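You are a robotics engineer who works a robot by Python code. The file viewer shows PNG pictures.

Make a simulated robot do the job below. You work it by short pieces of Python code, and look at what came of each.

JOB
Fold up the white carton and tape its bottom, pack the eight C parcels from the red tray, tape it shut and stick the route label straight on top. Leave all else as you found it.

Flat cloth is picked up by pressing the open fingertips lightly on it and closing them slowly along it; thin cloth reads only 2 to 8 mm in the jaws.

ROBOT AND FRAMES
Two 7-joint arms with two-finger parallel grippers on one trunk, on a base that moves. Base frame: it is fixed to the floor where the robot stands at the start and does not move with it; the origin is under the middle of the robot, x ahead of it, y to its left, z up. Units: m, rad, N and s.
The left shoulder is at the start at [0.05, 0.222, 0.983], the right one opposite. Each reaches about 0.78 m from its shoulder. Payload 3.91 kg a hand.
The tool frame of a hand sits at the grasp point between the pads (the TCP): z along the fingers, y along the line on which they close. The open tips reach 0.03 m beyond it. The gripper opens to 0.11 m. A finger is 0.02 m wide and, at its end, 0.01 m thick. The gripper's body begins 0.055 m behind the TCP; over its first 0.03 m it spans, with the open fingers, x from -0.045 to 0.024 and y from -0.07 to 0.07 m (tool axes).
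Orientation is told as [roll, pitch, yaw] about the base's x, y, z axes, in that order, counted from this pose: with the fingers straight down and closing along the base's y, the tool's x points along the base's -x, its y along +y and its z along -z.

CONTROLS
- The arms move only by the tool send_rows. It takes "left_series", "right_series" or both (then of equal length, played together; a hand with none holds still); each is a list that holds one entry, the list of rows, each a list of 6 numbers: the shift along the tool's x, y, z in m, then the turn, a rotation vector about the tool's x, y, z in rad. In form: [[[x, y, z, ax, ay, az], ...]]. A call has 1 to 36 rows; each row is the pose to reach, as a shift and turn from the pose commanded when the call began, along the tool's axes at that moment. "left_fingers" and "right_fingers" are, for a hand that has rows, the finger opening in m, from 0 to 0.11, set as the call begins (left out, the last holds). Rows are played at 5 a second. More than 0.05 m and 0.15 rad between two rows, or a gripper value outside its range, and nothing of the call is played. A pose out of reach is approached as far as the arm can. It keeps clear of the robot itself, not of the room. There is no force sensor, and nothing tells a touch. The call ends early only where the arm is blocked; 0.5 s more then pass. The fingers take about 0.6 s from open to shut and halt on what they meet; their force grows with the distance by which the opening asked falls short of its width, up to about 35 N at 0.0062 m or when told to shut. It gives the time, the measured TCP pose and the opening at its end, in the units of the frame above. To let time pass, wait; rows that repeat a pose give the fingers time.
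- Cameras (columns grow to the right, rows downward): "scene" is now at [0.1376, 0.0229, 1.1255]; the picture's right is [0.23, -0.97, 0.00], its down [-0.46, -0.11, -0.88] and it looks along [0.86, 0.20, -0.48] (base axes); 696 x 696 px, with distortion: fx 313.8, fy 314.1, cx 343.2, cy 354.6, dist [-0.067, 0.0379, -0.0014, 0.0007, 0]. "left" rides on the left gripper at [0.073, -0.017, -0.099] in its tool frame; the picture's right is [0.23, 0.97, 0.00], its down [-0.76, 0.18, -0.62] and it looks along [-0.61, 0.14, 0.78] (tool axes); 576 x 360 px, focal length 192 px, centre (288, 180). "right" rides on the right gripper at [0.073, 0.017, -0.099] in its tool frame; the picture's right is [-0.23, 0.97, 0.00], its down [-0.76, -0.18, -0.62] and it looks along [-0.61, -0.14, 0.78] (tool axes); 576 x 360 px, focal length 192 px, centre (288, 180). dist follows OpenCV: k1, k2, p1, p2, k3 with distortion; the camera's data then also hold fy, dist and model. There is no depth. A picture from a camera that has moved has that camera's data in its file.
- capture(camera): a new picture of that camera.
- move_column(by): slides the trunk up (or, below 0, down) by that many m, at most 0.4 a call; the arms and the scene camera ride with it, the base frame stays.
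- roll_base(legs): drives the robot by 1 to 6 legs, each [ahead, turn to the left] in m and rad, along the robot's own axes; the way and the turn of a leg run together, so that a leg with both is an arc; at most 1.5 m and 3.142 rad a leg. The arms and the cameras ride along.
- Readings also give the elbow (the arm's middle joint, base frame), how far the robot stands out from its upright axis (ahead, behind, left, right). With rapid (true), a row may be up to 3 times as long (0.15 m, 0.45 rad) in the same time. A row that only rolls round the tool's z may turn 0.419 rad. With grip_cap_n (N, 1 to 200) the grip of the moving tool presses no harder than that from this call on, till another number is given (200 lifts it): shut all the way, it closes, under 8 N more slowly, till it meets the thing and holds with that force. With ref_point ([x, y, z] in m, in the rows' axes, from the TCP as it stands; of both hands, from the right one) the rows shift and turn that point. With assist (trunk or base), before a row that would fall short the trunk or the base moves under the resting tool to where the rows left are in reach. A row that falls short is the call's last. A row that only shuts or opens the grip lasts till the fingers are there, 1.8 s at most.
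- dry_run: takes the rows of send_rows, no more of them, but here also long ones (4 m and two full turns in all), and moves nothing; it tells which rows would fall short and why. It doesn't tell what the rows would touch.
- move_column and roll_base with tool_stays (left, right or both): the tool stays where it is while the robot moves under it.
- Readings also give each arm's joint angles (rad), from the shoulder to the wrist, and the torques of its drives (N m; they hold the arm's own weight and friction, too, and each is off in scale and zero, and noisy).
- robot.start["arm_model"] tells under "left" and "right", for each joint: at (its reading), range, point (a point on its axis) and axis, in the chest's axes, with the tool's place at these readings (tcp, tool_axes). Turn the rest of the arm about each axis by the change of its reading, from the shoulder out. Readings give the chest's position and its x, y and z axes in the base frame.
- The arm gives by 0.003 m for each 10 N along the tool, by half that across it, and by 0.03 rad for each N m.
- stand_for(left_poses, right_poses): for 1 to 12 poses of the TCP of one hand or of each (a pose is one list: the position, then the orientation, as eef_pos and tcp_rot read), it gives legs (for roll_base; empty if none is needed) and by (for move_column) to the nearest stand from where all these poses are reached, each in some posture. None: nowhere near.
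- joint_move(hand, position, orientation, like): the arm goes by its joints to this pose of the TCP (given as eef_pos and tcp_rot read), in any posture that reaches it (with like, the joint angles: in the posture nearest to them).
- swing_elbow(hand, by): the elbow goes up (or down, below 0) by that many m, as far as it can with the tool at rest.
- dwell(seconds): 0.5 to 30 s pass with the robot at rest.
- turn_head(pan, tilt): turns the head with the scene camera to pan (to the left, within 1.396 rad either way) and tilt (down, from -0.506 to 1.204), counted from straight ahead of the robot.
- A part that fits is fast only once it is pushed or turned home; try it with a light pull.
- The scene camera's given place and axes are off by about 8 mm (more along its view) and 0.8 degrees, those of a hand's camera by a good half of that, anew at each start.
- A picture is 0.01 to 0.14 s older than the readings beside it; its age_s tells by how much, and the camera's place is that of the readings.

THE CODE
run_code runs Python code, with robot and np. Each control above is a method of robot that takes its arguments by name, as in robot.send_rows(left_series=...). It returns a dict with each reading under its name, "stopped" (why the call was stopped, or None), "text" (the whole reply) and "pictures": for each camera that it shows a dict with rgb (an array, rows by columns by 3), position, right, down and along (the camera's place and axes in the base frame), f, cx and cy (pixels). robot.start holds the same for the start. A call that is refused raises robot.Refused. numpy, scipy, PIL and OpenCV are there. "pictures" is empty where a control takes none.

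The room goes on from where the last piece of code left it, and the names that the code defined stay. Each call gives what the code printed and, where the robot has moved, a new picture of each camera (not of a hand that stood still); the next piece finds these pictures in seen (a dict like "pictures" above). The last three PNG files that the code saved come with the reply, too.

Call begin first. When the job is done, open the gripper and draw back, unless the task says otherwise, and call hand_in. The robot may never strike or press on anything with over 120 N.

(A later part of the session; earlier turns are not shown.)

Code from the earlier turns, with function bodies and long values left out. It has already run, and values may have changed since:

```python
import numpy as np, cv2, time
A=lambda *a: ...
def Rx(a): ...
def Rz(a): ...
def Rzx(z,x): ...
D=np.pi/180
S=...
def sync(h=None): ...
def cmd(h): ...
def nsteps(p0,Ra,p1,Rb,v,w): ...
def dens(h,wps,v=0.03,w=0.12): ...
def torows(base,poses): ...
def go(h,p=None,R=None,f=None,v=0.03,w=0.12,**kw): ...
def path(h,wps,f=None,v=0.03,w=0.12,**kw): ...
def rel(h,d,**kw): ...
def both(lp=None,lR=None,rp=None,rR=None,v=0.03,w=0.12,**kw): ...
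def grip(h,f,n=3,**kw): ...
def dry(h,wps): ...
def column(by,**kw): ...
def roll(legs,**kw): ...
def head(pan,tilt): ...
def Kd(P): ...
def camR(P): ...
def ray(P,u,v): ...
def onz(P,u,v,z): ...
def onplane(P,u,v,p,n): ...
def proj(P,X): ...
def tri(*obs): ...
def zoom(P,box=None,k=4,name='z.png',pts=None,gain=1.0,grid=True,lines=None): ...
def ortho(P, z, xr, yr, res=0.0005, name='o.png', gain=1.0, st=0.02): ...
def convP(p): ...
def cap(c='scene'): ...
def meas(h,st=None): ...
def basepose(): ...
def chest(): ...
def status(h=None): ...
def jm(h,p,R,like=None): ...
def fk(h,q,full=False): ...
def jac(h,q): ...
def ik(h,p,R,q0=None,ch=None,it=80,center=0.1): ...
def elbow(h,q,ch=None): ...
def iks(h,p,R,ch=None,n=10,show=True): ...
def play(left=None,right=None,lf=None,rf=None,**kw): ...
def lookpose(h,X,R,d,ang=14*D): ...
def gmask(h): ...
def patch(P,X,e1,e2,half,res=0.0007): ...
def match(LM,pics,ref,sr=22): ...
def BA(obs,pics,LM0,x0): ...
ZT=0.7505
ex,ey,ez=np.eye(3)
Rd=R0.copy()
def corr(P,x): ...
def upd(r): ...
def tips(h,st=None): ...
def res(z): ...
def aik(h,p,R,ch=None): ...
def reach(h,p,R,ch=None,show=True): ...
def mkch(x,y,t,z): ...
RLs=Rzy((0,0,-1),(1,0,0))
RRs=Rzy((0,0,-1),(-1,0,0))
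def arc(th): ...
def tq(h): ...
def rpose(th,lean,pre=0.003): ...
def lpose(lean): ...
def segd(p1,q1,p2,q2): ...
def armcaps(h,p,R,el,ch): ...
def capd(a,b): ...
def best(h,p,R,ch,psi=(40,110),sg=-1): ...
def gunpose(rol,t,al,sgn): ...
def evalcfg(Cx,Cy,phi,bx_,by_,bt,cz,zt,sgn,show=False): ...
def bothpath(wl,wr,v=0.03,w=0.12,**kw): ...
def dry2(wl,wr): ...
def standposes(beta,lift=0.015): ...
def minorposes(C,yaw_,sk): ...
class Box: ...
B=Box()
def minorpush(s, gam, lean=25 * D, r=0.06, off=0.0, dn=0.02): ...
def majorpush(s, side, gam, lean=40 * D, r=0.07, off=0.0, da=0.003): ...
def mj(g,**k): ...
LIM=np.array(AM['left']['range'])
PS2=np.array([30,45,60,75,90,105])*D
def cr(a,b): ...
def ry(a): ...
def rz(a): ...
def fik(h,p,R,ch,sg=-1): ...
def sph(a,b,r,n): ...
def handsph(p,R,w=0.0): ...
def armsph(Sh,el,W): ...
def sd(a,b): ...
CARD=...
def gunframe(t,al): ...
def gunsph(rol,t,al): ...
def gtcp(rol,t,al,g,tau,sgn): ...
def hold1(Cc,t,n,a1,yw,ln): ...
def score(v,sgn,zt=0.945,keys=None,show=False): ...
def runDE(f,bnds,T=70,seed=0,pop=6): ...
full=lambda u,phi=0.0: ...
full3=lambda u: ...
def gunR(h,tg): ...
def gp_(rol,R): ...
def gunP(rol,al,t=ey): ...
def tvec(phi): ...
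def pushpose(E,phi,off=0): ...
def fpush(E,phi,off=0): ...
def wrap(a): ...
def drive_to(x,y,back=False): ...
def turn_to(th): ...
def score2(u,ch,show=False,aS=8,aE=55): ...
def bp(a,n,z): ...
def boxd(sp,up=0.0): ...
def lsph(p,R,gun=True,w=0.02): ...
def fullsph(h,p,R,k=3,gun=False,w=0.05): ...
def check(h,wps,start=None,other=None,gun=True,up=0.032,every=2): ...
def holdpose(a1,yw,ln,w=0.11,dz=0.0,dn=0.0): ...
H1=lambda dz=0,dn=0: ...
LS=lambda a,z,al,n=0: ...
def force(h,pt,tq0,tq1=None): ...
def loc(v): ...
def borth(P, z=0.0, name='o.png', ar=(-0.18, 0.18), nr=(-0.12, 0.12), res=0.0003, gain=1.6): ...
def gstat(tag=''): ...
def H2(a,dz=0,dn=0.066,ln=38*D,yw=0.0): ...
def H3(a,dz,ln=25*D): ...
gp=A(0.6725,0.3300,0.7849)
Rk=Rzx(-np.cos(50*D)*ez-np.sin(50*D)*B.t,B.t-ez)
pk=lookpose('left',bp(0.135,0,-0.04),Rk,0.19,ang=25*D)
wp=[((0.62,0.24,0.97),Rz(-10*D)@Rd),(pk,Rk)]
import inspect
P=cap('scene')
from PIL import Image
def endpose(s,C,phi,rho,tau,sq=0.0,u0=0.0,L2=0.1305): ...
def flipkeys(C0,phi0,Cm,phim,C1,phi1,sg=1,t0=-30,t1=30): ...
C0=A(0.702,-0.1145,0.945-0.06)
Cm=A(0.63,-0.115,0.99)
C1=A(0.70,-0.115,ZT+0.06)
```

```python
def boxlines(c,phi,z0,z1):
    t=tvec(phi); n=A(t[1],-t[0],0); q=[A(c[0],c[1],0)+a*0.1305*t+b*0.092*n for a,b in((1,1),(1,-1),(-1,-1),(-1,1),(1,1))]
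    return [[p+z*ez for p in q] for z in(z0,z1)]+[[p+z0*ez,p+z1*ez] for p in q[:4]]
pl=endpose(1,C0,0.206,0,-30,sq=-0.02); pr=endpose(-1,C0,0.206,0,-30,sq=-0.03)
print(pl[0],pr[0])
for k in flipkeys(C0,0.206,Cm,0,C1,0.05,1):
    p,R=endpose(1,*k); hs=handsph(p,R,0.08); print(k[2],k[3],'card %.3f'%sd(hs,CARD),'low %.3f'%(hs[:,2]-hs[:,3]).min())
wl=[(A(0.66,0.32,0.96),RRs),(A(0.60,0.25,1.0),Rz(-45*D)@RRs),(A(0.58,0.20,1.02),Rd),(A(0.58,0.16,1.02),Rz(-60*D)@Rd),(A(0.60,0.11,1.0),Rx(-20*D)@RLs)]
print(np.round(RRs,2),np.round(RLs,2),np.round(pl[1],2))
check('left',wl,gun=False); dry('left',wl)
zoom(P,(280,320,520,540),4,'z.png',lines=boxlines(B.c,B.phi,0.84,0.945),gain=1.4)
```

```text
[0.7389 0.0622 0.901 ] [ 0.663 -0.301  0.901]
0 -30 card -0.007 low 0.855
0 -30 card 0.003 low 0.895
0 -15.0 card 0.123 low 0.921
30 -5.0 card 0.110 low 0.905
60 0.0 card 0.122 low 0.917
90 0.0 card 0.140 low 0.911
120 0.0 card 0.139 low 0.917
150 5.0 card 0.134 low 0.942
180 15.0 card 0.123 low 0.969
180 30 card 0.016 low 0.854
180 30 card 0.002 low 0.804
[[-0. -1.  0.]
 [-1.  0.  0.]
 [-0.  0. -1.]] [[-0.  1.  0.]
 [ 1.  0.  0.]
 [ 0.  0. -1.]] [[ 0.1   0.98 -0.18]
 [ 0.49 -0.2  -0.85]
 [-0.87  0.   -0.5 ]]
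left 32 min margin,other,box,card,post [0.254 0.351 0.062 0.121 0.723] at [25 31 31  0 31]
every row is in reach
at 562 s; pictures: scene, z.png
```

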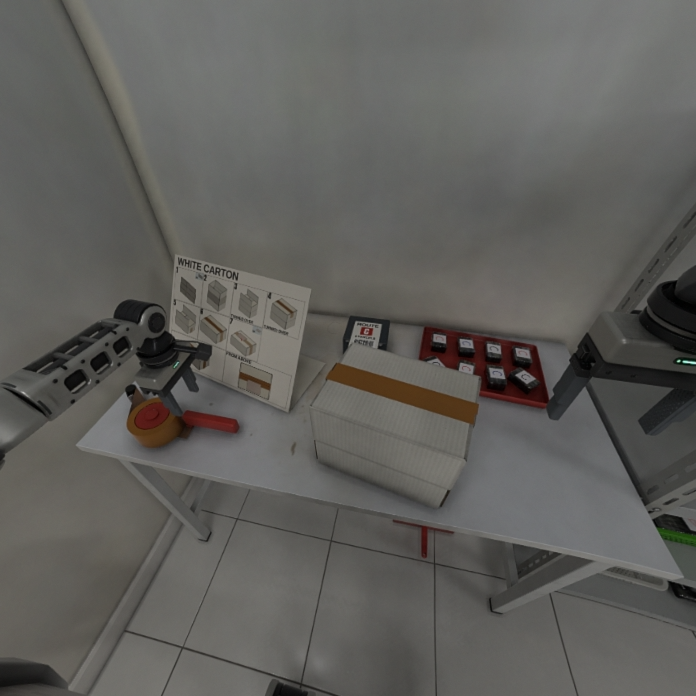

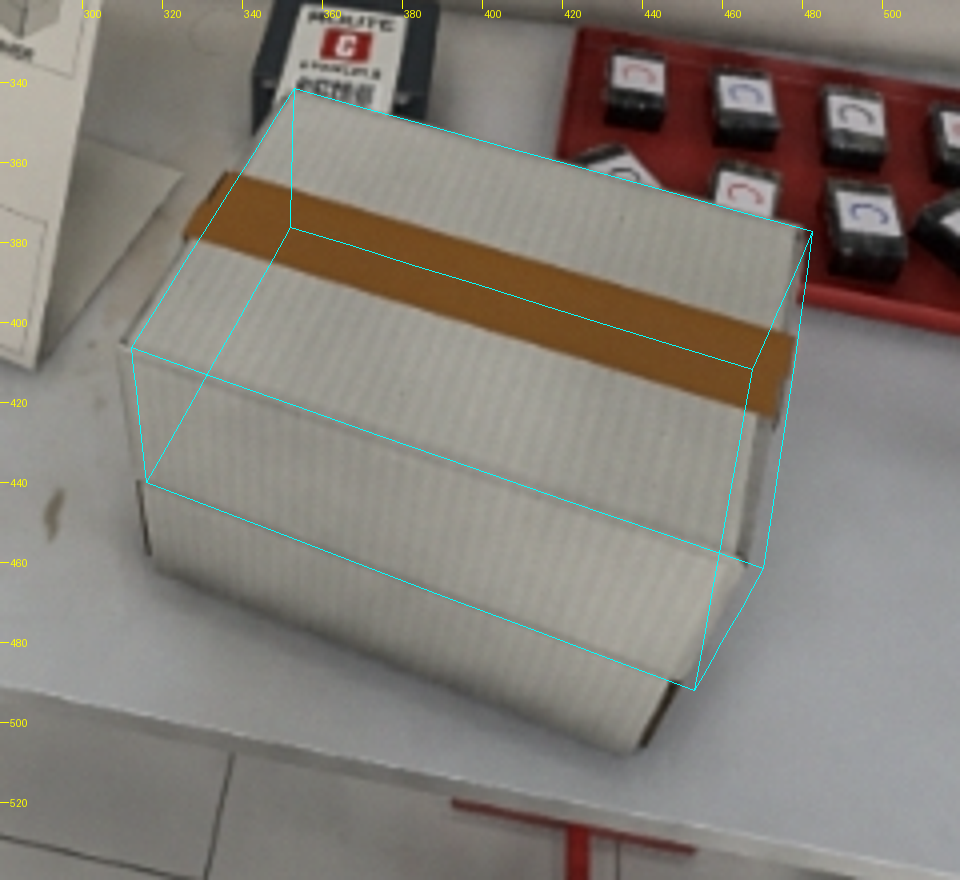

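```python
def setB(x,y,z,phi):
    B.c=A(x,y,z); B.phi=phi; B.t=tvec(phi); B.n=A(B.t[1],-B.t[0],0); B.zh=z+0.0025
sv=(B.c.copy(),B.phi)
for (x,y,phi,bx,by,hd,cz) in [(0.702,-0.115,0.206,0.3175,-0.32,0.793,1.16),(0.69,-0.125,0.15,0.3175,-0.33,0.85,1.16),(0.69,-0.125,0.10,0.3175,-0.34,0.88,1.16),(0.69,-0.125,0.15,0.3175,-0.33,0.85,1.2)]:
    setB(x,y,0.857,phi); print(x,y,phi,bx,by,hd,cz); print(score2((0.04,-0.38,0.45),mkch(bx,by,hd,cz),show=True))
setB(*sv[0],sv[1])
```

```text
0.702 -0.115 0.206 0.3175 -0.32 0.793 1.16
0 [ 1.11  0.03 -1.86  2.05 -0.56 -1.09 -1.39] 0.44 0.353 [-0.044 -0.002  0.035  0.051  0.054  0.058]
1 [ 1.19  0.04 -1.71  2.15 -0.36 -1.12 -1.52] 0.36 0.355 [-0.064 -0.03   0.002  0.028  0.047  0.05 ]
2 [ 1.19  0.2  -1.65  2.15 -0.34 -0.95 -1.53] 0.37 0.312 [-0.042 -0.011  0.019  0.04   0.045  0.047]
3 [ 1.11  0.53 -1.43  1.88 -0.33 -0.32 -1.04] 0.64 0.158 [-0.056 -0.056 -0.056 -0.056 -0.056 -0.056]
4 [ 0.98  0.41 -1.02  1.16  2.51 -0.41  2.56] 0.35 0.047 [-0.019 -0.019 -0.019 -0.019 -0.019 -0.019]
5 [ 1.17  0.38 -1.6   0.91 -2.67 -0.56  1.79] 0.19 0.022 [0.016 0.016 0.016 0.016 0.016 0.016]
R [ 1.37  0.51 -1.6   1.29  1.88 -1.49  1.35] [-0.1   0.05  0.2   0.36  0.52  0.66] [-0.064 -0.03   0.002  0.028  0.045  0.047] 0.11
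0.045452660801261584
0.69 -0.125 0.15 0.3175 -0.33 0.85 1.16
0 [ 1.11 -0.04 -1.88  2.02 -0.56 -1.15 -1.39] 0.36 0.37 [-0.051 -0.006  0.032  0.048  0.052  0.057]
1 [ 1.2  -0.03 -1.73  2.13 -0.36 -1.18 -1.52] 0.37 0.372 [-0.061 -0.032 -0.003  0.026  0.045  0.047]
2 [ 1.19  0.13 -1.67  2.14 -0.35 -1.02 -1.53] 0.38 0.329 [-0.042 -0.011  0.02   0.043  0.047  0.047]
3 [ 1.12  0.5  -1.46  1.91 -0.34 -0.39 -1.04] 0.6 0.176 [-0.056 -0.056 -0.056 -0.056 -0.056 -0.056]
4 [ 1.28  0.5  -1.61  1.25 -2.5  -0.34  1.66] 0.37 0.068 [-0.019 -0.019 -0.019 -0.019 -0.019 -0.019]
5 [ 1.17  0.41 -1.62  1.02 -2.57 -0.49  1.68] 0.29 0.043 [0.016 0.016 0.016 0.016 0.016 0.016]
R [ 1.36  0.59 -1.6   1.39  1.87 -1.48  1.38] [-0.13  0.03  0.19  0.36  0.53  0.66] [-0.061 -0.032 -0.003  0.026  0.045  0.047] 0.11
0.04479724989248005
0.69 -0.125 0.1 0.3175 -0.34 0.88 1.16
0 [ 1.11 -0.07 -1.88  1.99 -0.55 -1.16 -1.39] 0.33 0.371 [-0.056 -0.012  0.029  0.042  0.046  0.052]
1 [ 1.2  -0.06 -1.72  2.09 -0.36 -1.19 -1.51] 0.34 0.373 [-0.07  -0.038 -0.007  0.021  0.04   0.042]
2 [ 1.2   0.1  -1.67  2.11 -0.34 -1.04 -1.52] 0.41 0.332 [-0.049 -0.018  0.013  0.039  0.044  0.047]
3 [ 1.13  0.48 -1.47  1.9  -0.34 -0.42 -1.03] 0.61 0.179 [-0.056 -0.056 -0.056 -0.056 -0.056 -0.056]
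4 [ 1.28  0.5  -1.62  1.26 -2.41 -0.31  1.58] 0.45 0.074 [-0.019 -0.019 -0.019 -0.019 -0.019 -0.019]
5 [ 1.17  0.41 -1.62  1.04 -2.51 -0.47  1.62] 0.35 0.05 [0.016 0.016 0.016 0.016 0.016 0.016]
R [ 1.36  0.59 -1.59  1.37  1.87 -1.49  1.34] [-0.14  0.02  0.18  0.35  0.51  0.66] [-0.07  -0.038 -0.007  0.021  0.04   0.042] 0.11
0.03981254686651762
0.69 -0.125 0.15 0.3175 -0.33 0.85 1.2
0 [ 1.05 -0.04 -1.96  1.94 -0.67 -1.12 -1.3 ] 0.36 0.37 [-0.032  0.006  0.039  0.047  0.056  0.065]
1 [ 1.14 -0.02 -1.82  2.07 -0.49 -1.14 -1.44] 0.38 0.372 [-0.069 -0.028  0.011  0.039  0.049  0.044]
2 [ 1.14  0.14 -1.76  2.08 -0.49 -0.98 -1.44] 0.43 0.329 [-0.042 -0.008  0.024  0.04   0.047  0.047]
3 [ 1.05  0.49 -1.5   1.85 -0.61 -0.36 -0.83] 0.66 0.176 [-0.056 -0.056 -0.056 -0.056 -0.056 -0.056]
4 [ 1.2   0.46 -1.62  1.15 -2.49 -0.41  1.61] 0.37 0.068 [-0.019 -0.019 -0.019 -0.019 -0.019 -0.019]
5 [ 1.1   0.34 -1.62  0.87 -2.59 -0.59  1.66] 0.27 0.043 [0.016 0.016 0.016 0.016 0.016 0.016]
R [ 1.29  0.56 -1.6   1.33  1.83 -1.43  1.33] [-0.05  0.1   0.25  0.42  0.58  0.66] [-0.069 -0.028  0.011  0.039  0.047  0.044] 0.11
0.04705687047757669
at 562 s; pictures: none, as the robot has not moved
```

```python
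for tau in(-45,-55,-60):
    p,R=endpose(1,C0,0.206,0,tau,sq=-0.015); hs=handsph(p,R,0.08); print(tau,'card %.3f'%sd(hs,CARD),'box',boxd(hs[:7]))
for c1,ph in[((0.69,-0.13),0.1),((0.685,-0.14),0.05),((0.68,-0.14),0.0)]:
  for tau in(20,30):
    p,R=endpose(1,A(*c1,ZT+0.07),ph,180,tau,sq=-0.015); hs=handsph(p,R,0.08); print(c1,ph,tau,'card %.3f'%sd(hs,CARD),np.round(hs[0],3),np.round(hs[6],3))
pl=endpose(1,C0+A(-0.035,0,0.03),0.1,0,-55,sq=-0.03); pr=endpose(-1,C0+A(0,0,0.02),0.206,0,-55,sq=-0.04)
wl=[(A(0.66,0.32,0.96),RRs),(A(0.60,0.25,1.0),Rz(-45*D)@RRs),(A(0.58,0.20,1.02),Rd),(A(0.60,0.15,1.02),Rz(-60*D)@Rd),(A(0.64,0.10,0.98),Rx(-20*D)@RLs),pl]
wr=[(A(0.61,-0.35,1.05),Rz(45*D)@Rd),(A(0.65,-0.34,0.99),Rx(20*D)@RRs),pr]
check('left',wl,gun=False,up=0);check('right',wr,gun=False,up=0); dry('left',wl); dry('right',wr)
```

```text
-45 card 0.004 box 0.061423621568075674
-55 card 0.012 box 0.05232679433161488
-60 card 0.019 box 0.04794492771420469
(0.69, -0.13) 0.1 20 card -0.006 [0.725 0.223 0.896 0.052] [0.714 0.113 0.934 0.032]
(0.69, -0.13) 0.1 30 card 0.005 [0.724 0.208 0.931 0.052] [0.712 0.094 0.949 0.032]
(0.685, -0.14) 0.05 20 card 0.010 [0.703 0.214 0.896 0.052] [0.697 0.104 0.934 0.032]
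(0.685, -0.14) 0.05 30 card 0.022 [0.702 0.2   0.931 0.052] [0.696 0.085 0.949 0.032]
(0.68, -0.14) 0.0 20 card 0.025 [0.68  0.215 0.896 0.052] [0.68  0.104 0.934 0.032]
(0.68, -0.14) 0.0 30 card 0.034 [0.68  0.2   0.931 0.052] [0.68  0.085 0.949 0.032]
left 35 min margin,other,box,card,post [0.257 0.344 0.02  0.063 0.67 ] at [16 31 34 34 34]
right 18 min margin,other,box,card,post [0.369 0.499 0.04  0.419 0.162] at [ 0  0 17 17 14]
left hand would fall short: row 6 (row 6: joint 3, 7 at its end (1 is at the shoulder); short by 0.018 m and 1.78 rad; another posture of the arm reaches the last pose; with assist the robot looks for a place from which the rows are in reach)
every row is in reach
at 562 s; pictures: scene
```

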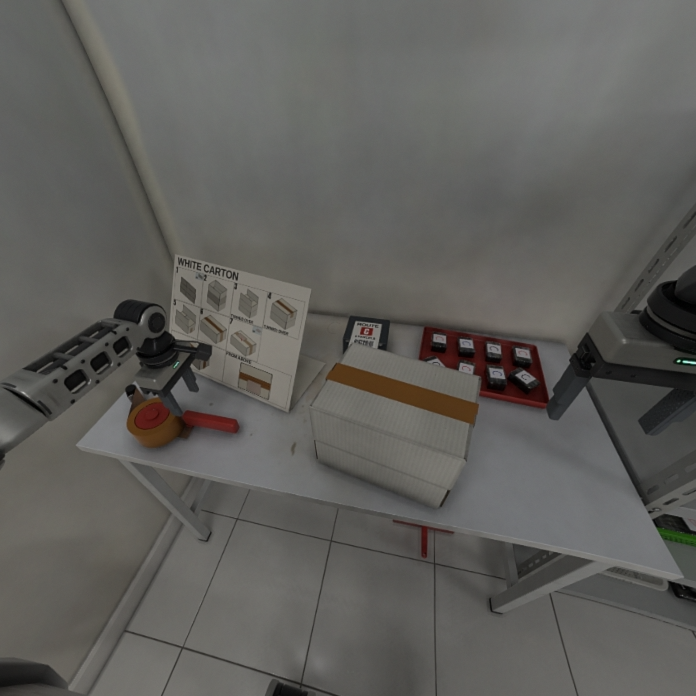

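```python
path('left',wl[:3],f=0.08)
path('right',wr[:2],f=0.08)
column(-0.08)
pl=endpose(1,C0+A(-0.03,0,0.04),0.1,0,-60,sq=-0.035); pr=endpose(-1,C0+A(0,0,0.04),0.206,0,-60,sq=-0.04)
w2=wl[3:5]+[pl]
if dry2(w2,[pr]*3):
    path('left',w2); go('right',*pr)
status()
PL=cap('left'); PR=cap('right'); P=cap('scene')
zoom(PL,None,1.7,'l.png',lines=boxlines(B.c,B.phi,0.84,0.945),gain=1.3)
zoom(PR,None,1.7,'r.png',lines=boxlines(B.c,B.phi,0.84,0.945),gain=1.3)
```

```text
every row is in reach
left p [0.6911 0.0723 0.9548] z [-0.05 -0.49 -0.87] y [ 1.  -0.1 -0. ] w 0.08 err mm [ 0.3 -0.3 -0.2] deg [0.2 0.2 0. ] 
   q [1.127, 0.789, -1.04, 1.508, 1.7, -1.485, -1.037] elb [0.456 0.313 1.076] tq [12.29, 1.6, 6.53, 1.68, 0.51, 0.23, 0.08]
right p [ 0.6629 -0.3025  0.9552] z [ 0.1   0.49 -0.86] y [-0.98  0.2   0.01] w 0.0799 err mm [0.4 1.  0.2] deg [0.3 0.3 0.1] 
   q [1.23, 1.012, -1.262, 1.765, 1.733, -1.211, -0.7] elb [ 0.413 -0.573  1.107] tq [15.1, 1.79, 4.38, 0.39, 0.36, 0.4, -0.01]
t 575.8 base [ 0.2    -0.1075 -0.005 ] chest z 1.1619
at 576 s; pictures: scene, right, left, l.png, r.png
```

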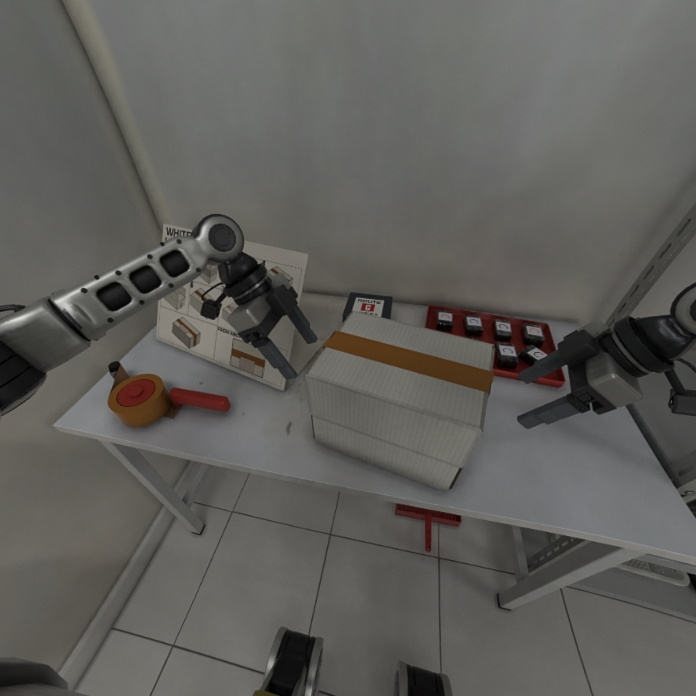

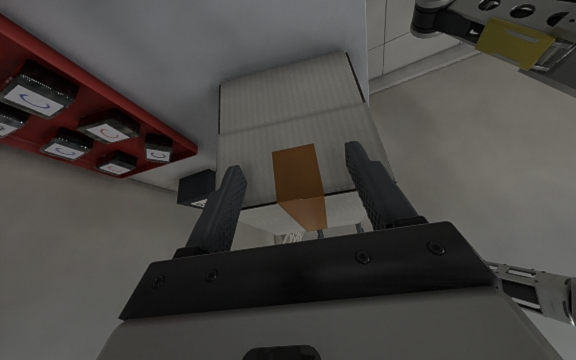

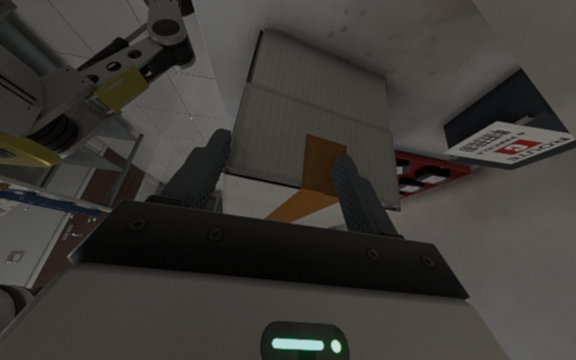

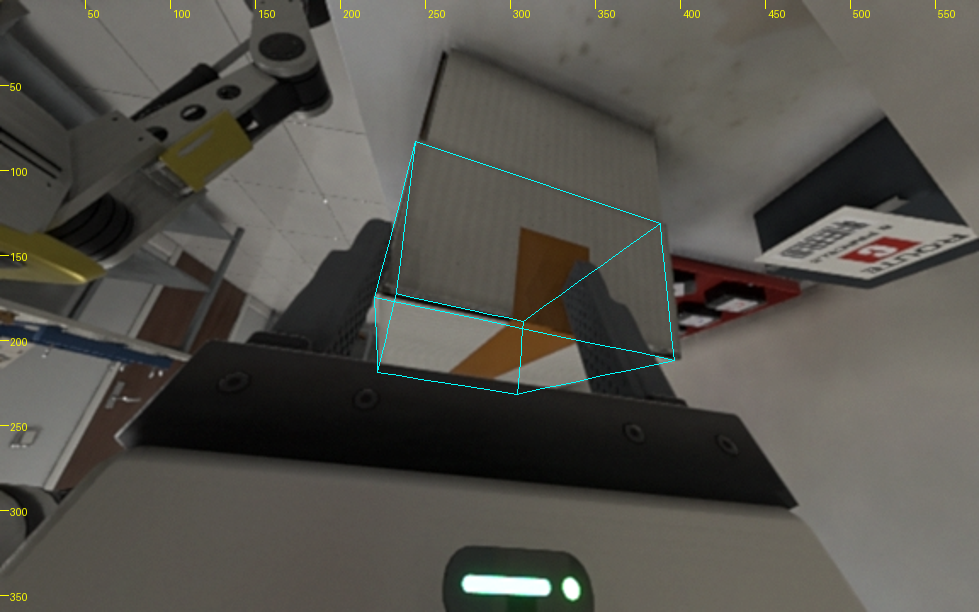

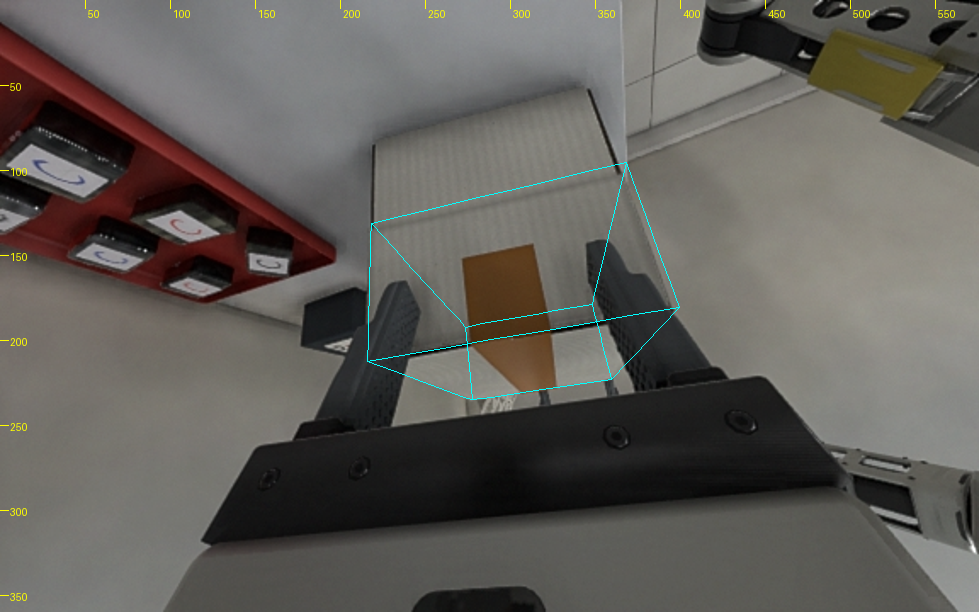

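```python
for Q,pts,z in[(PL,[(247,83),(387.6,130.6)],0.8405),(PL,[(263.5,29),(386,77)],ZT),(PR,[(364,102),(219.4,131.8)],0.8405),(PR,[(345,51.5),(220.5,85.5)],ZT)]:
    X=[onz(Q,u,v,z) for u,v in pts]; print(Q['cam'],z,[np.round(loc(x-B.c),4) for x in X])
for Q,pts,s in[(PL,[(306,133.5),(346,145.5)],1),(PR,[(272,151.5),(313.5,143.5)],-1)]:
    print([np.round(loc(onplane(Q,u,v,bp(s*0.1305+0.003,0,0),B.t)-B.c),4) for u,v in pts])
```

```text
left 0.8405 [array([ 0.1322, -0.0889, -0.1045]), array([ 0.1313,  0.0908, -0.1045])]
left 0.7505 [array([ 0.1329, -0.0858, -0.1945]), array([ 0.1361,  0.0927, -0.1945])]
right 0.8405 [array([-0.121 , -0.0892, -0.1045]), array([-0.1284,  0.0911, -0.1045])]
right 0.7505 [array([-0.1213, -0.0876, -0.1945]), array([-0.1214,  0.0951, -0.1945])]
[array([ 0.1335, -0.0196, -0.0629]), array([ 0.1335,  0.0282, -0.0625])]
[array([-0.1275,  0.0255, -0.0603]), array([-0.1275, -0.0221, -0.0593])]
at 576 s; pictures: none, as the robot has not moved
```

```python
C0=A(0.705,-0.111,0.875); setB(0.705,-0.111,0.945,0.206)
EP=lambda *k,**kw:(endpose(1,*k,**kw),endpose(-1,*k,**kw))
def mv2(pp,v=0.03,w=0.12,**kw): return bothpath([pp[0]],[pp[1]],v=v,w=w,**kw)
mv2(EP(C0+A(0,0,0.03),0.206,0,-60,sq=-0.012),v=0.015)
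mv2(EP(C0,0.206,0,-60,sq=-0.008),v=0.01)
tl0=tq('left'); tr0=tq('right')
def sqstat(tag=''):
    o=[]
    for h,t0 in(('left',tl0),('right',tr0)):
        p,R=meas(h); pc,Rc=cmd(h); tip=p+R@A(0,0,0.03)
        o.append('%s F %s dev %s'%(h[0],np.round(loc(force(h,tip,t0)),1),np.round(loc(tip-pc-Rc@A(0,0,0.03))*1000,1)))
    print(tag,*o)
sqstat('free')
for sq in(-0.004,-0.002,0,0.001,0.002):
    mv2(EP(C0,0.206,0,-60,sq=sq),v=0.002); sqstat(sq)
    if abs(loc(force('left',meas('left')[0],tl0))[0])>6: break
P=cap('scene'); zoom(P,(200,200,620,520),2.4,'z.png',gain=1.3)
```

```text
free l F [ 0.  0. -0.] dev [ 2.   1.4 -1.1] r F [ 0.  0. -0.] dev [-1.5  0.9  1.2]
-0.004 l F [ 0.7 -0.2  0.6] dev [ 1.4 -0.2 -1.8] r F [-0.9 -0.5  1.1] dev [-0.3 -0.4  0.2]
-0.002 l F [ 2.4 -0.2 -0.2] dev [ 2.1  0.3 -1.3] r F [-2.9 -0.6  0.6] dev [-0.8  0.1  0.8]
0 l F [ 6.7 -0.   0.4] dev [ 4.  -0.1 -1.4] r F [-7.5 -0.6  1. ] dev [-2.7  0.5  1.2]
at 580 s; pictures: scene, right, left, z.png
```

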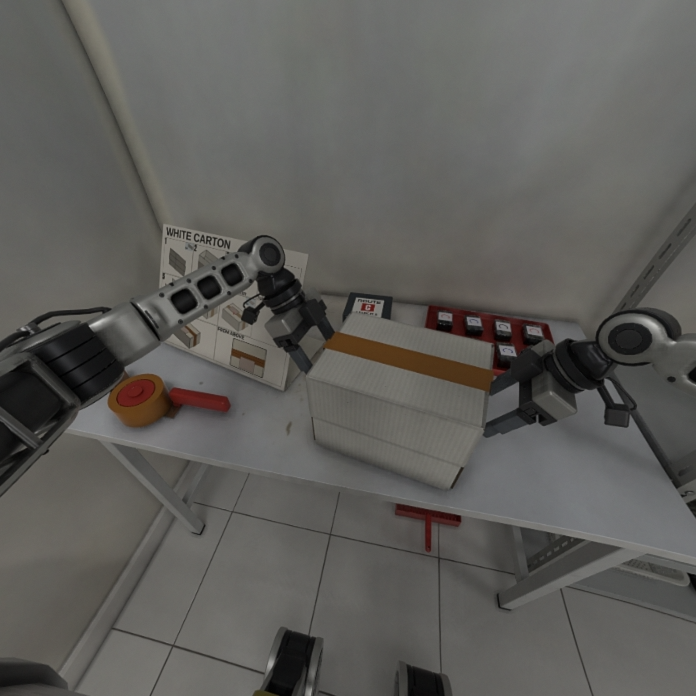

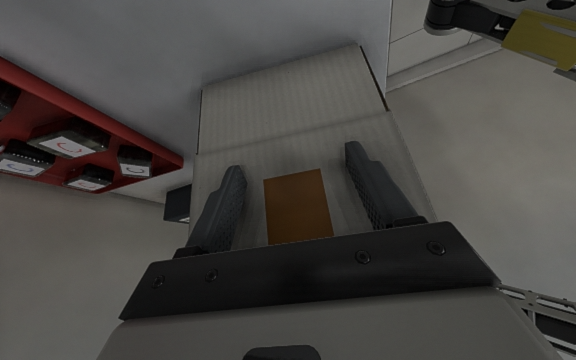

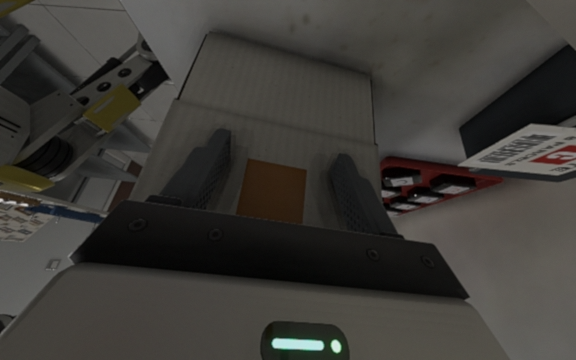

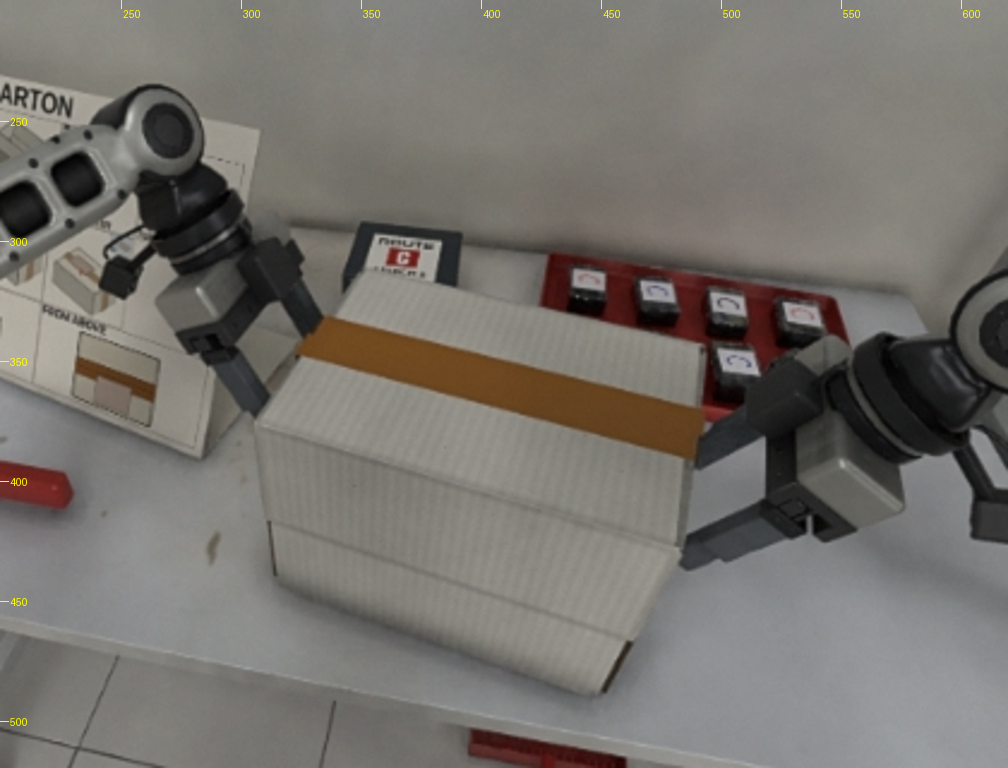

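```python
S.k=[C0.copy(),0.206,0.0,-60.0,0.0]
def flipto(C=None,phi=None,rho=None,tau=None,sq=None,v=0.012,w=0.07,test=False):
    k0=S.k; k1=[k0[0] if C is None else np.array(C,float)]+[a if b is None else b for a,b in zip(k0[1:],(phi,rho,tau,sq))]
    n=int(np.ceil(max(np.linalg.norm(k1[0]-k0[0])/v,abs(k1[1]-k0[1])/0.03,abs(k1[2]-k0[2])*D/w,abs(k1[3]-k0[3])*D/w,1)))
    n+=2 if n>3 else 0
    L=[];Rr=[]
    for i in range(1,n+1):
        s=i/n; s=0.5*s+0.5*(s*s*(3-2*s)); k=[a+(b-a)*s for a,b in zip(k0,k1)]
        l,r=EP(*k[:4],sq=k[4]); L.append(l); Rr.append(r)
    ok=True
    if n<=36: ok=dry2(L,Rr)
    if test or not ok: return ok
    play(left=L,right=Rr); S.k=k1; B.t=tvec(k1[1]); B.n=A(B.t[1],-B.t[0],0); sqstat(str(k1[1:]))
    return ok
flipto(sq=0.0012)
flipto(C=C0+A(0,0,0.02),v=0.005)
P=cap('scene'); zoom(P,(200,200,620,520),2.4,'z.png',gain=1.3)
```

```text
every row is in reach
[0.206, 0.0, -60.0, 0.0012] l F [ 7.8  0.3 -0.3] dev [ 5.5  0.3 -2. ] r F [-9.9 -0.9  1.7] dev [-5.   0.5  1. ]
every row is in reach
[0.206, 0.0, -60.0, 0.0012] l F [ 9.1 -0.2 -0.2] dev [ 5.7  0.5 -1.9] r F [-11.   -1.2   1. ] dev [-4.2  1.6 -0.5]
at 583 s; pictures: scene, right, left, z.png
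```

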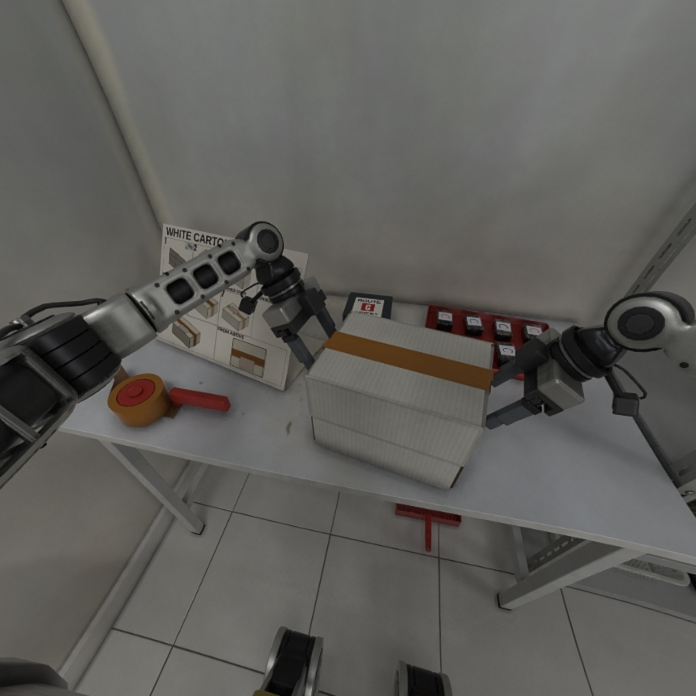

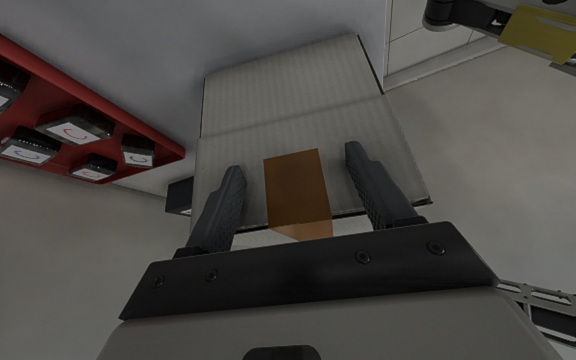

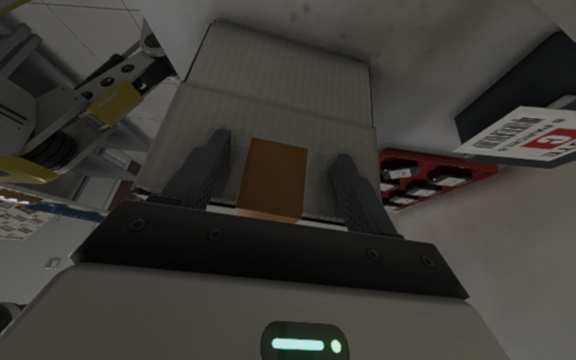

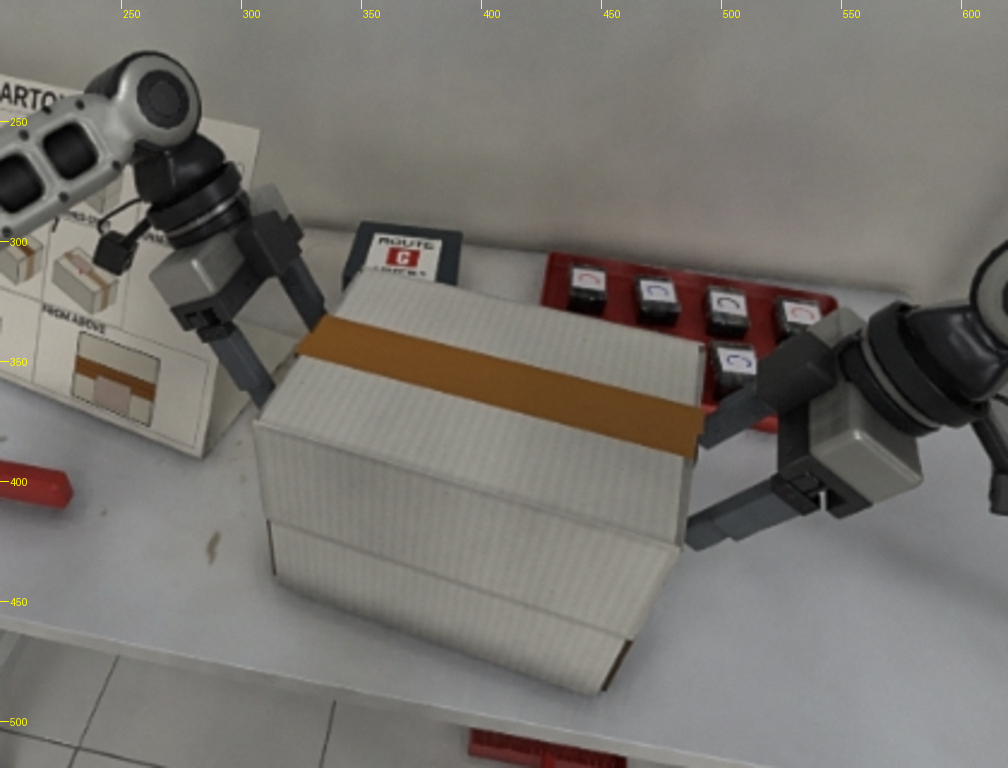

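```python
status()
flipto(C=C0+A(0,0,0.015),v=0.005)
flipto(C=C0+A(0,0,0.005),v=0.01)
status()
P2=cap('scene'); zoom(P2,(280,300,520,500),4,'z.png',gain=1.3)
d=np.abs(P2['rgb'].astype(int)-P['rgb'].astype(int)).sum(2); Image.fromarray(np.clip(d*3,0,255).astype('uint8')).crop((200,200,620,520)).resize((840,640)).save('d.png')
```

```text
left p [0.7378 0.0429 0.9233] z [-0.11 -0.48 -0.87] y [ 0.98 -0.2  -0.01] w 0.08 err mm [ 1.7  5.2 -1.7] deg [0.6 0.3 0.2] 
   q [1.169, 0.552, -1.07, 1.157, 1.639, -1.527, -1.255] elb [0.499 0.258 1.064] tq [14.02, -4.61, 5.97, 4.24, 2.33, 0.66, 0.12]
right p [ 0.6747 -0.264   0.9246] z [ 0.1   0.48 -0.87] y [-0.98  0.2  -0.  ] w 0.0799 err mm [ 0.8 -4.3 -0.4] deg [-0.4  0.   0. ] 
   q [1.215, 0.888, -1.319, 1.716, 1.644, -1.148, -0.634] elb [ 0.439 -0.548  1.095] tq [16.96, -3.61, 5.07, 1.99, 1.33, 2.18, 0.11]
t 582.9 base [ 0.2    -0.1075 -0.005 ] chest z 1.1612
every row is in reach
[0.206, 0.0, -60.0, 0.0012] l F [10.6 -0.5  1.4] dev [ 5.8 -0.2 -0.7] r F [-10.6  -1.1   1.8] dev [-4.   2.2  0.6]
every row is in reach
[0.206, 0.0, -60.0, 0.0012] l F [ 8.8 -0.4  0.6] dev [ 6.  -0.8 -2.1] r F [-12.   -1.5   2.8] dev [-3.4  1.3  1.9]
left p [0.7366 0.0434 0.9081] z [-0.11 -0.48 -0.87] y [ 0.98 -0.2  -0.01] w 0.08 err mm [ 0.5  5.8 -1.9] deg [0.5 0.4 0.3] 
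   q [1.143, 0.55, -1.073, 1.147, 1.63, -1.504, -1.274] elb [0.492 0.258 1.057] tq [13.1, -3.53, 5.85, 4.72, 2.15, 0.69, 0.12]
right p [ 0.6745 -0.2631  0.912 ] z [ 0.1   0.48 -0.87] y [-0.98  0.2  -0.  ] w 0.0799 err mm [ 0.6 -3.5  2. ] deg [-0.4  0.   0. ] 
   q [1.187, 0.881, -1.326, 1.705, 1.628, -1.122, -0.646] elb [ 0.438 -0.547  1.09 ] tq [15.81, -3.58, 4.81, 2.31, 1.21, 2.22, 0.18]
t 584.5 base [ 0.2    -0.1075 -0.005 ] chest z 1.1612
at 585 s; pictures: scene, right, left, z.png, d.png
```

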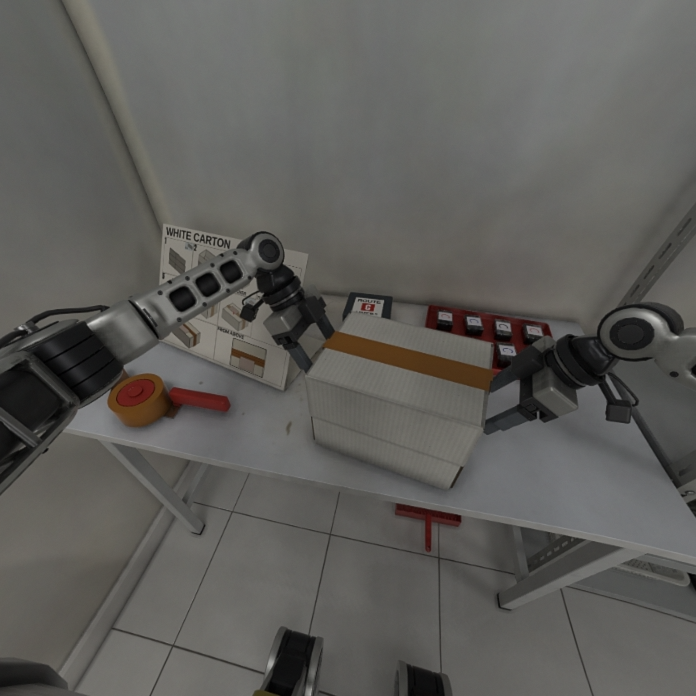

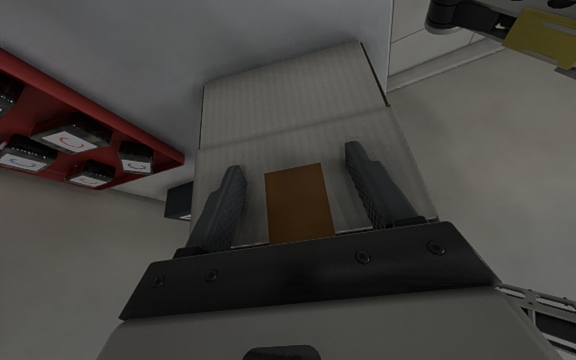

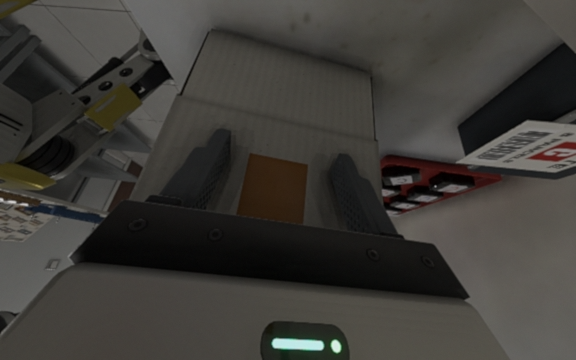

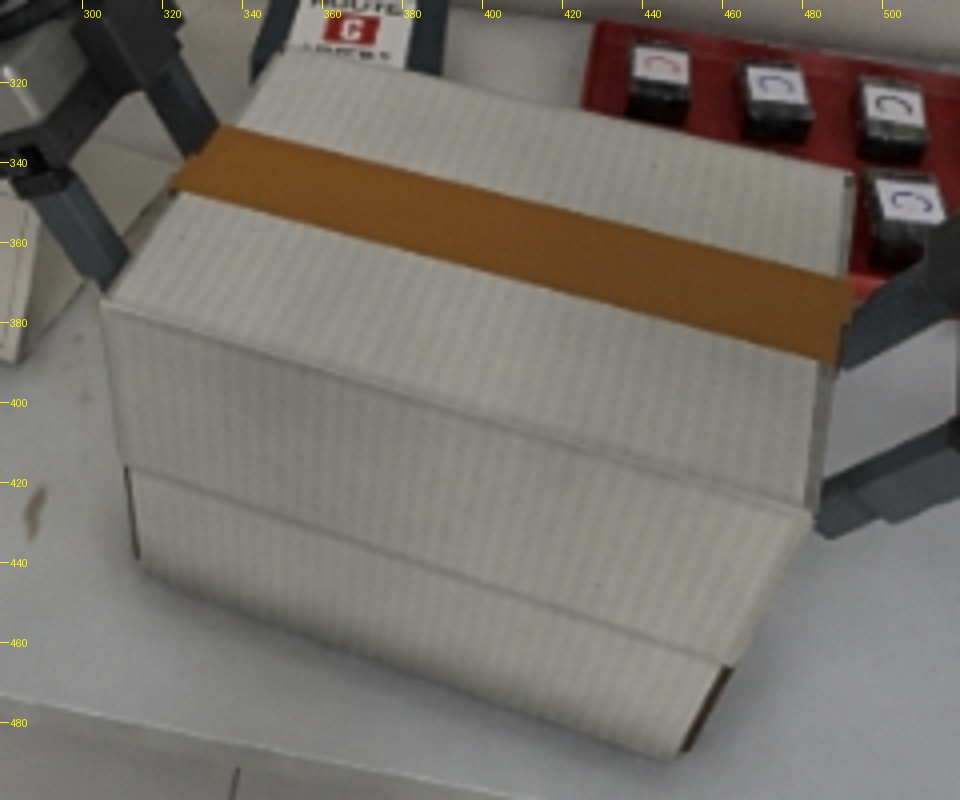

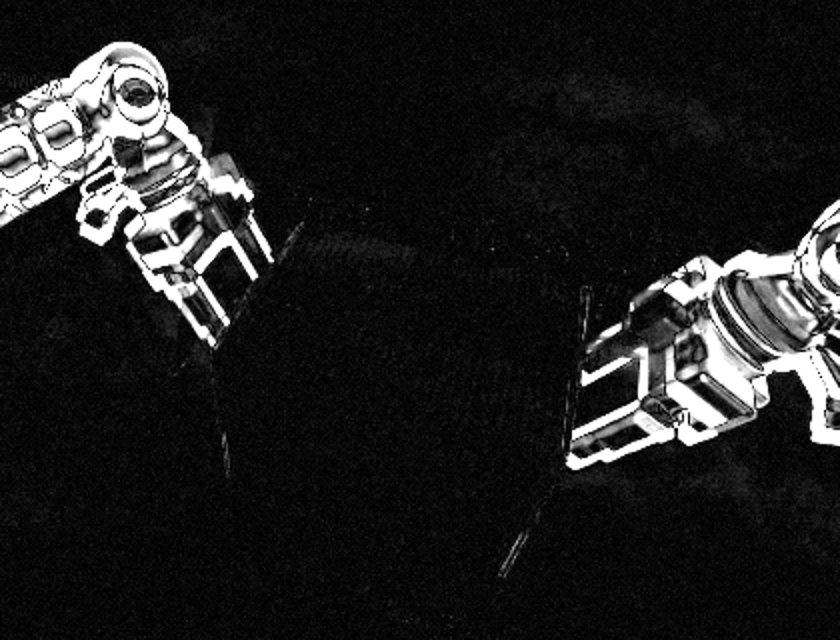

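```python
flipto(sq=-0.0012)
flipto(C=A(0.700,-0.12,0.88),phi=0.0,v=0.004)
flipto(sq=-0.02,v=0.005)
mv2(EP(A(0.69,-0.12,0.93),0,0,-60,sq=-0.04))
setB(0.702,-0.12,0.945,0.0)
PL=cap('left'); PR=cap('right'); P=cap('scene')
zoom(PL,None,1.7,'l.png',lines=boxlines(B.c,B.phi,0.84,0.945),gain=1.3)
zoom(PR,None,1.7,'r.png',lines=boxlines(B.c,B.phi,0.84,0.945),gain=1.3)
def strad(s,C,phi,rho,sq=0.0,psi=30,L2=0.1305):
    """C: point on the line through both pad contacts"""
    t=tvec(phi); n=A(t[1],-t[0],0); e=s*t; r=rho*D; u=-np.cos(r)*ez-np.sin(r)*n; m=-np.cos(r)*n+np.sin(r)*ez; ps=psi*D
    z=-m*np.cos(ps)-e*np.sin(ps); R=Rzx(z,u); yo=e*np.cos(ps)-m*np.sin(ps)
    return np.array(C,float)+e*(L2-sq)-0.055*yo-0.029*z,R
for ch in [mkch(0.2,-0.1075,0,1.16),mkch(0.1,-0.1075,0,1.16),mkch(0.12,-0.1075,0,1.22),mkch(0.12,-0.1075,0,1.1)]:
    print(ch[0])
    for C,r in[((0.60,-0.12,0.875),0),((0.66,-0.12,0.875),0),((0.66,-0.12,0.96),0),((0.66,-0.12,0.96),45),((0.67,-0.12,0.96),90),((0.68,-0.12,0.885),90)]:
        o=[]
        for h,s in(('left',1),('right',-1)):
            p,R=strad(s,C,0,r); q,m,el,Sh=fik(h,p,R,ch,-1); j=np.argmax(m); o.append('%5.2f psi %d q %s'%(m[j],PS2[j]/D,np.round(q[j],1)))
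        print(r,' | '.join(o))
```

```text
every row is in reach
[0.206, 0.0, -60.0, -0.0012] l F [ 5.5 -0.1  0. ] dev [ 4.1 -1.  -2.1] r F [-8.  -1.2  2.2] dev [-0.1  0.1  0.2]
every row is in reach
[0.0, 0.0, -60.0, -0.0012] l F [ 4.3 -0.8  0.2] dev [ 3.3 -0.3 -3.2] r F [-4.1  0.1 -0.8] dev [-2.1  0.8 -0. ]
every row is in reach
[0.0, 0.0, -60.0, -0.02] l F [ 0.  -0.9  0.8] dev [ 1.9 -1.2 -2. ] r F [ 0.3  0.3 -0.5] dev [ 0.9 -0.1 -0.9]
[ 0.2    -0.1075  1.16  ]
0  0.38 psi 29 q [-0.4  0.6 -0.6  2.1 -1.6 -0.3  1.9] |  0.37 psi 29 q [-0.5  0.5 -0.4  2.1 -2.2 -0.1  2.4]
0  0.50 psi 29 q [-0.2  0.5 -0.5  2.  -1.3 -0.1  1.6] |  0.49 psi 29 q [-0.3  0.5 -0.4  2.  -1.6 -0.   1.9]
0  0.23 psi 29 q [-0.2  0.5 -0.5  2.3 -0.2 -0.3  0.6] |  0.22 psi 29 q [-0.2  0.5 -0.3  2.3  0.1 -0.3  0.2]
45  0.17 psi 29 q [ 0.4  0.4 -0.4  2.3  0.6 -1.5  0.6] |  0.16 psi 29 q [ 0.3  0.5 -0.3  2.4  0.7 -1.5  0.6]
90  0.83 psi 90 q [ 1.6  0.7 -1.6  1.7  1.9 -1.2  0.9] |  0.81 psi 90 q [ 1.6  0.8 -1.6  1.7  1.9 -1.2  0.8]
90  0.91 psi 90 q [ 1.4  0.7 -1.6  1.6  1.8 -1.1  0.8] |  0.90 psi 90 q [ 1.4  0.8 -1.6  1.6  1.8 -1.1  0.8]
[ 0.1    -0.1075  1.16  ]
0  0.60 psi 29 q [-0.1  0.4 -0.5  1.9 -0.9 -0.1  1.2] |  0.59 psi 29 q [-0.2  0.4 -0.4  1.9  1.  -0.  -0.6]
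0  0.79 psi 45 q [ 0.2  0.5 -0.8  1.7 -1.3 -0.2  1.8] |  0.78 psi 29 q [ 0.   0.4 -0.4  1.7  1.4 -0.1 -1. ]
0  0.54 psi 29 q [ 0.1  0.4 -0.5  2.   0.2 -0.3  0.2] |  0.53 psi 29 q [ 0.1  0.4 -0.4  2.   0.5 -0.3 -0. ]
45  0.56 psi 29 q [ 0.6  0.4 -0.4  1.9  0.7 -1.4  0.5] |  0.55 psi 29 q [ 0.6  0.4 -0.4  2.   0.8 -1.4  0.4]
90  0.71 psi 90 q [ 1.6  0.5 -1.6  1.1  2.  -1.3  0.6] |  0.69 psi 90 q [ 1.6  0.5 -1.6  1.1  2.  -1.3  0.5]
90  0.64 psi 75 q [ 1.3  0.4 -1.3  1.   1.7 -1.3  0.5] |  0.65 psi 75 q [ 1.3  0.4 -1.3  1.   1.8 -1.3  0.5]
[ 0.12   -0.1075  1.22  ]
0  0.77 psi 59 q [ 0.2  0.7 -1.1  1.7 -1.6 -0.6  2.2] |  0.69 psi 75 q [ 0.3  0.8 -1.3  1.8 -1.6 -0.7  2.3]
0  0.66 psi 75 q [ 0.5  0.7 -1.4  1.6 -1.5 -0.7  2.3] |  0.57 psi 75 q [ 0.5  0.7 -1.3  1.6 -1.6 -0.6  2.4]
0  0.64 psi 29 q [ 0.   0.4 -0.5  1.9 -0.1 -0.1  0.4] |  0.63 psi 29 q [-0.   0.4 -0.4  1.9  0.7 -0.1 -0.3]
45  0.54 psi 29 q [ 0.4  0.4 -0.4  2.   0.6 -1.2  0.4] |  0.53 psi 29 q [ 0.4  0.4 -0.4  2.   0.7 -1.2  0.4]
90  0.83 psi 90 q [ 1.5  0.5 -1.6  1.2  1.9 -1.2  0.6] |  0.81 psi 90 q [ 1.5  0.6 -1.6  1.2  2.  -1.2  0.6]
90  0.71 psi 75 q [ 1.2  0.4 -1.3  1.1  1.7 -1.2  0.5] |  0.72 psi 75 q [ 1.2  0.5 -1.3  1.1  1.7 -1.2  0.5]
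[ 0.12   -0.1075  1.1   ]
0  0.36 psi 29 q [-0.1  0.5 -0.5  2.2 -0.2 -0.3  0.6] |  0.35 psi 29 q [-0.2  0.5 -0.4  2.2  0.2 -0.2  0.2]
0  0.54 psi 29 q [ 0.1  0.4 -0.5  2.   0.1 -0.2  0.3] |  0.53 psi 29 q [ 0.   0.4 -0.4  2.   0.4 -0.2 -0. ]
0  0.35 psi 29 q [ 0.2  0.4 -0.4  2.2  0.2 -0.5  0.3] |  0.34 psi 29 q [ 0.1  0.4 -0.3  2.2  0.4 -0.5  0.1]
45  0.47 psi 45 q [ 0.8  0.5 -0.6  2.   0.9 -1.4  0.7] |  0.46 psi 29 q [ 0.7  0.4 -0.3  2.1  0.8 -1.5  0.5]
90  0.65 psi 90 q [ 1.7  0.5 -1.6  1.2  2.1 -1.4  0.7] |  0.63 psi 90 q [ 1.7  0.6 -1.6  1.2  2.1 -1.4  0.6]
90  0.75 psi 90 q [ 1.6  0.5 -1.6  1.2  2.  -1.3  0.6] |  0.73 psi 90 q [ 1.6  0.5 -1.6  1.2  2.  -1.3  0.6]
at 589 s; pictures: scene, right, left, l.png, r.png
```

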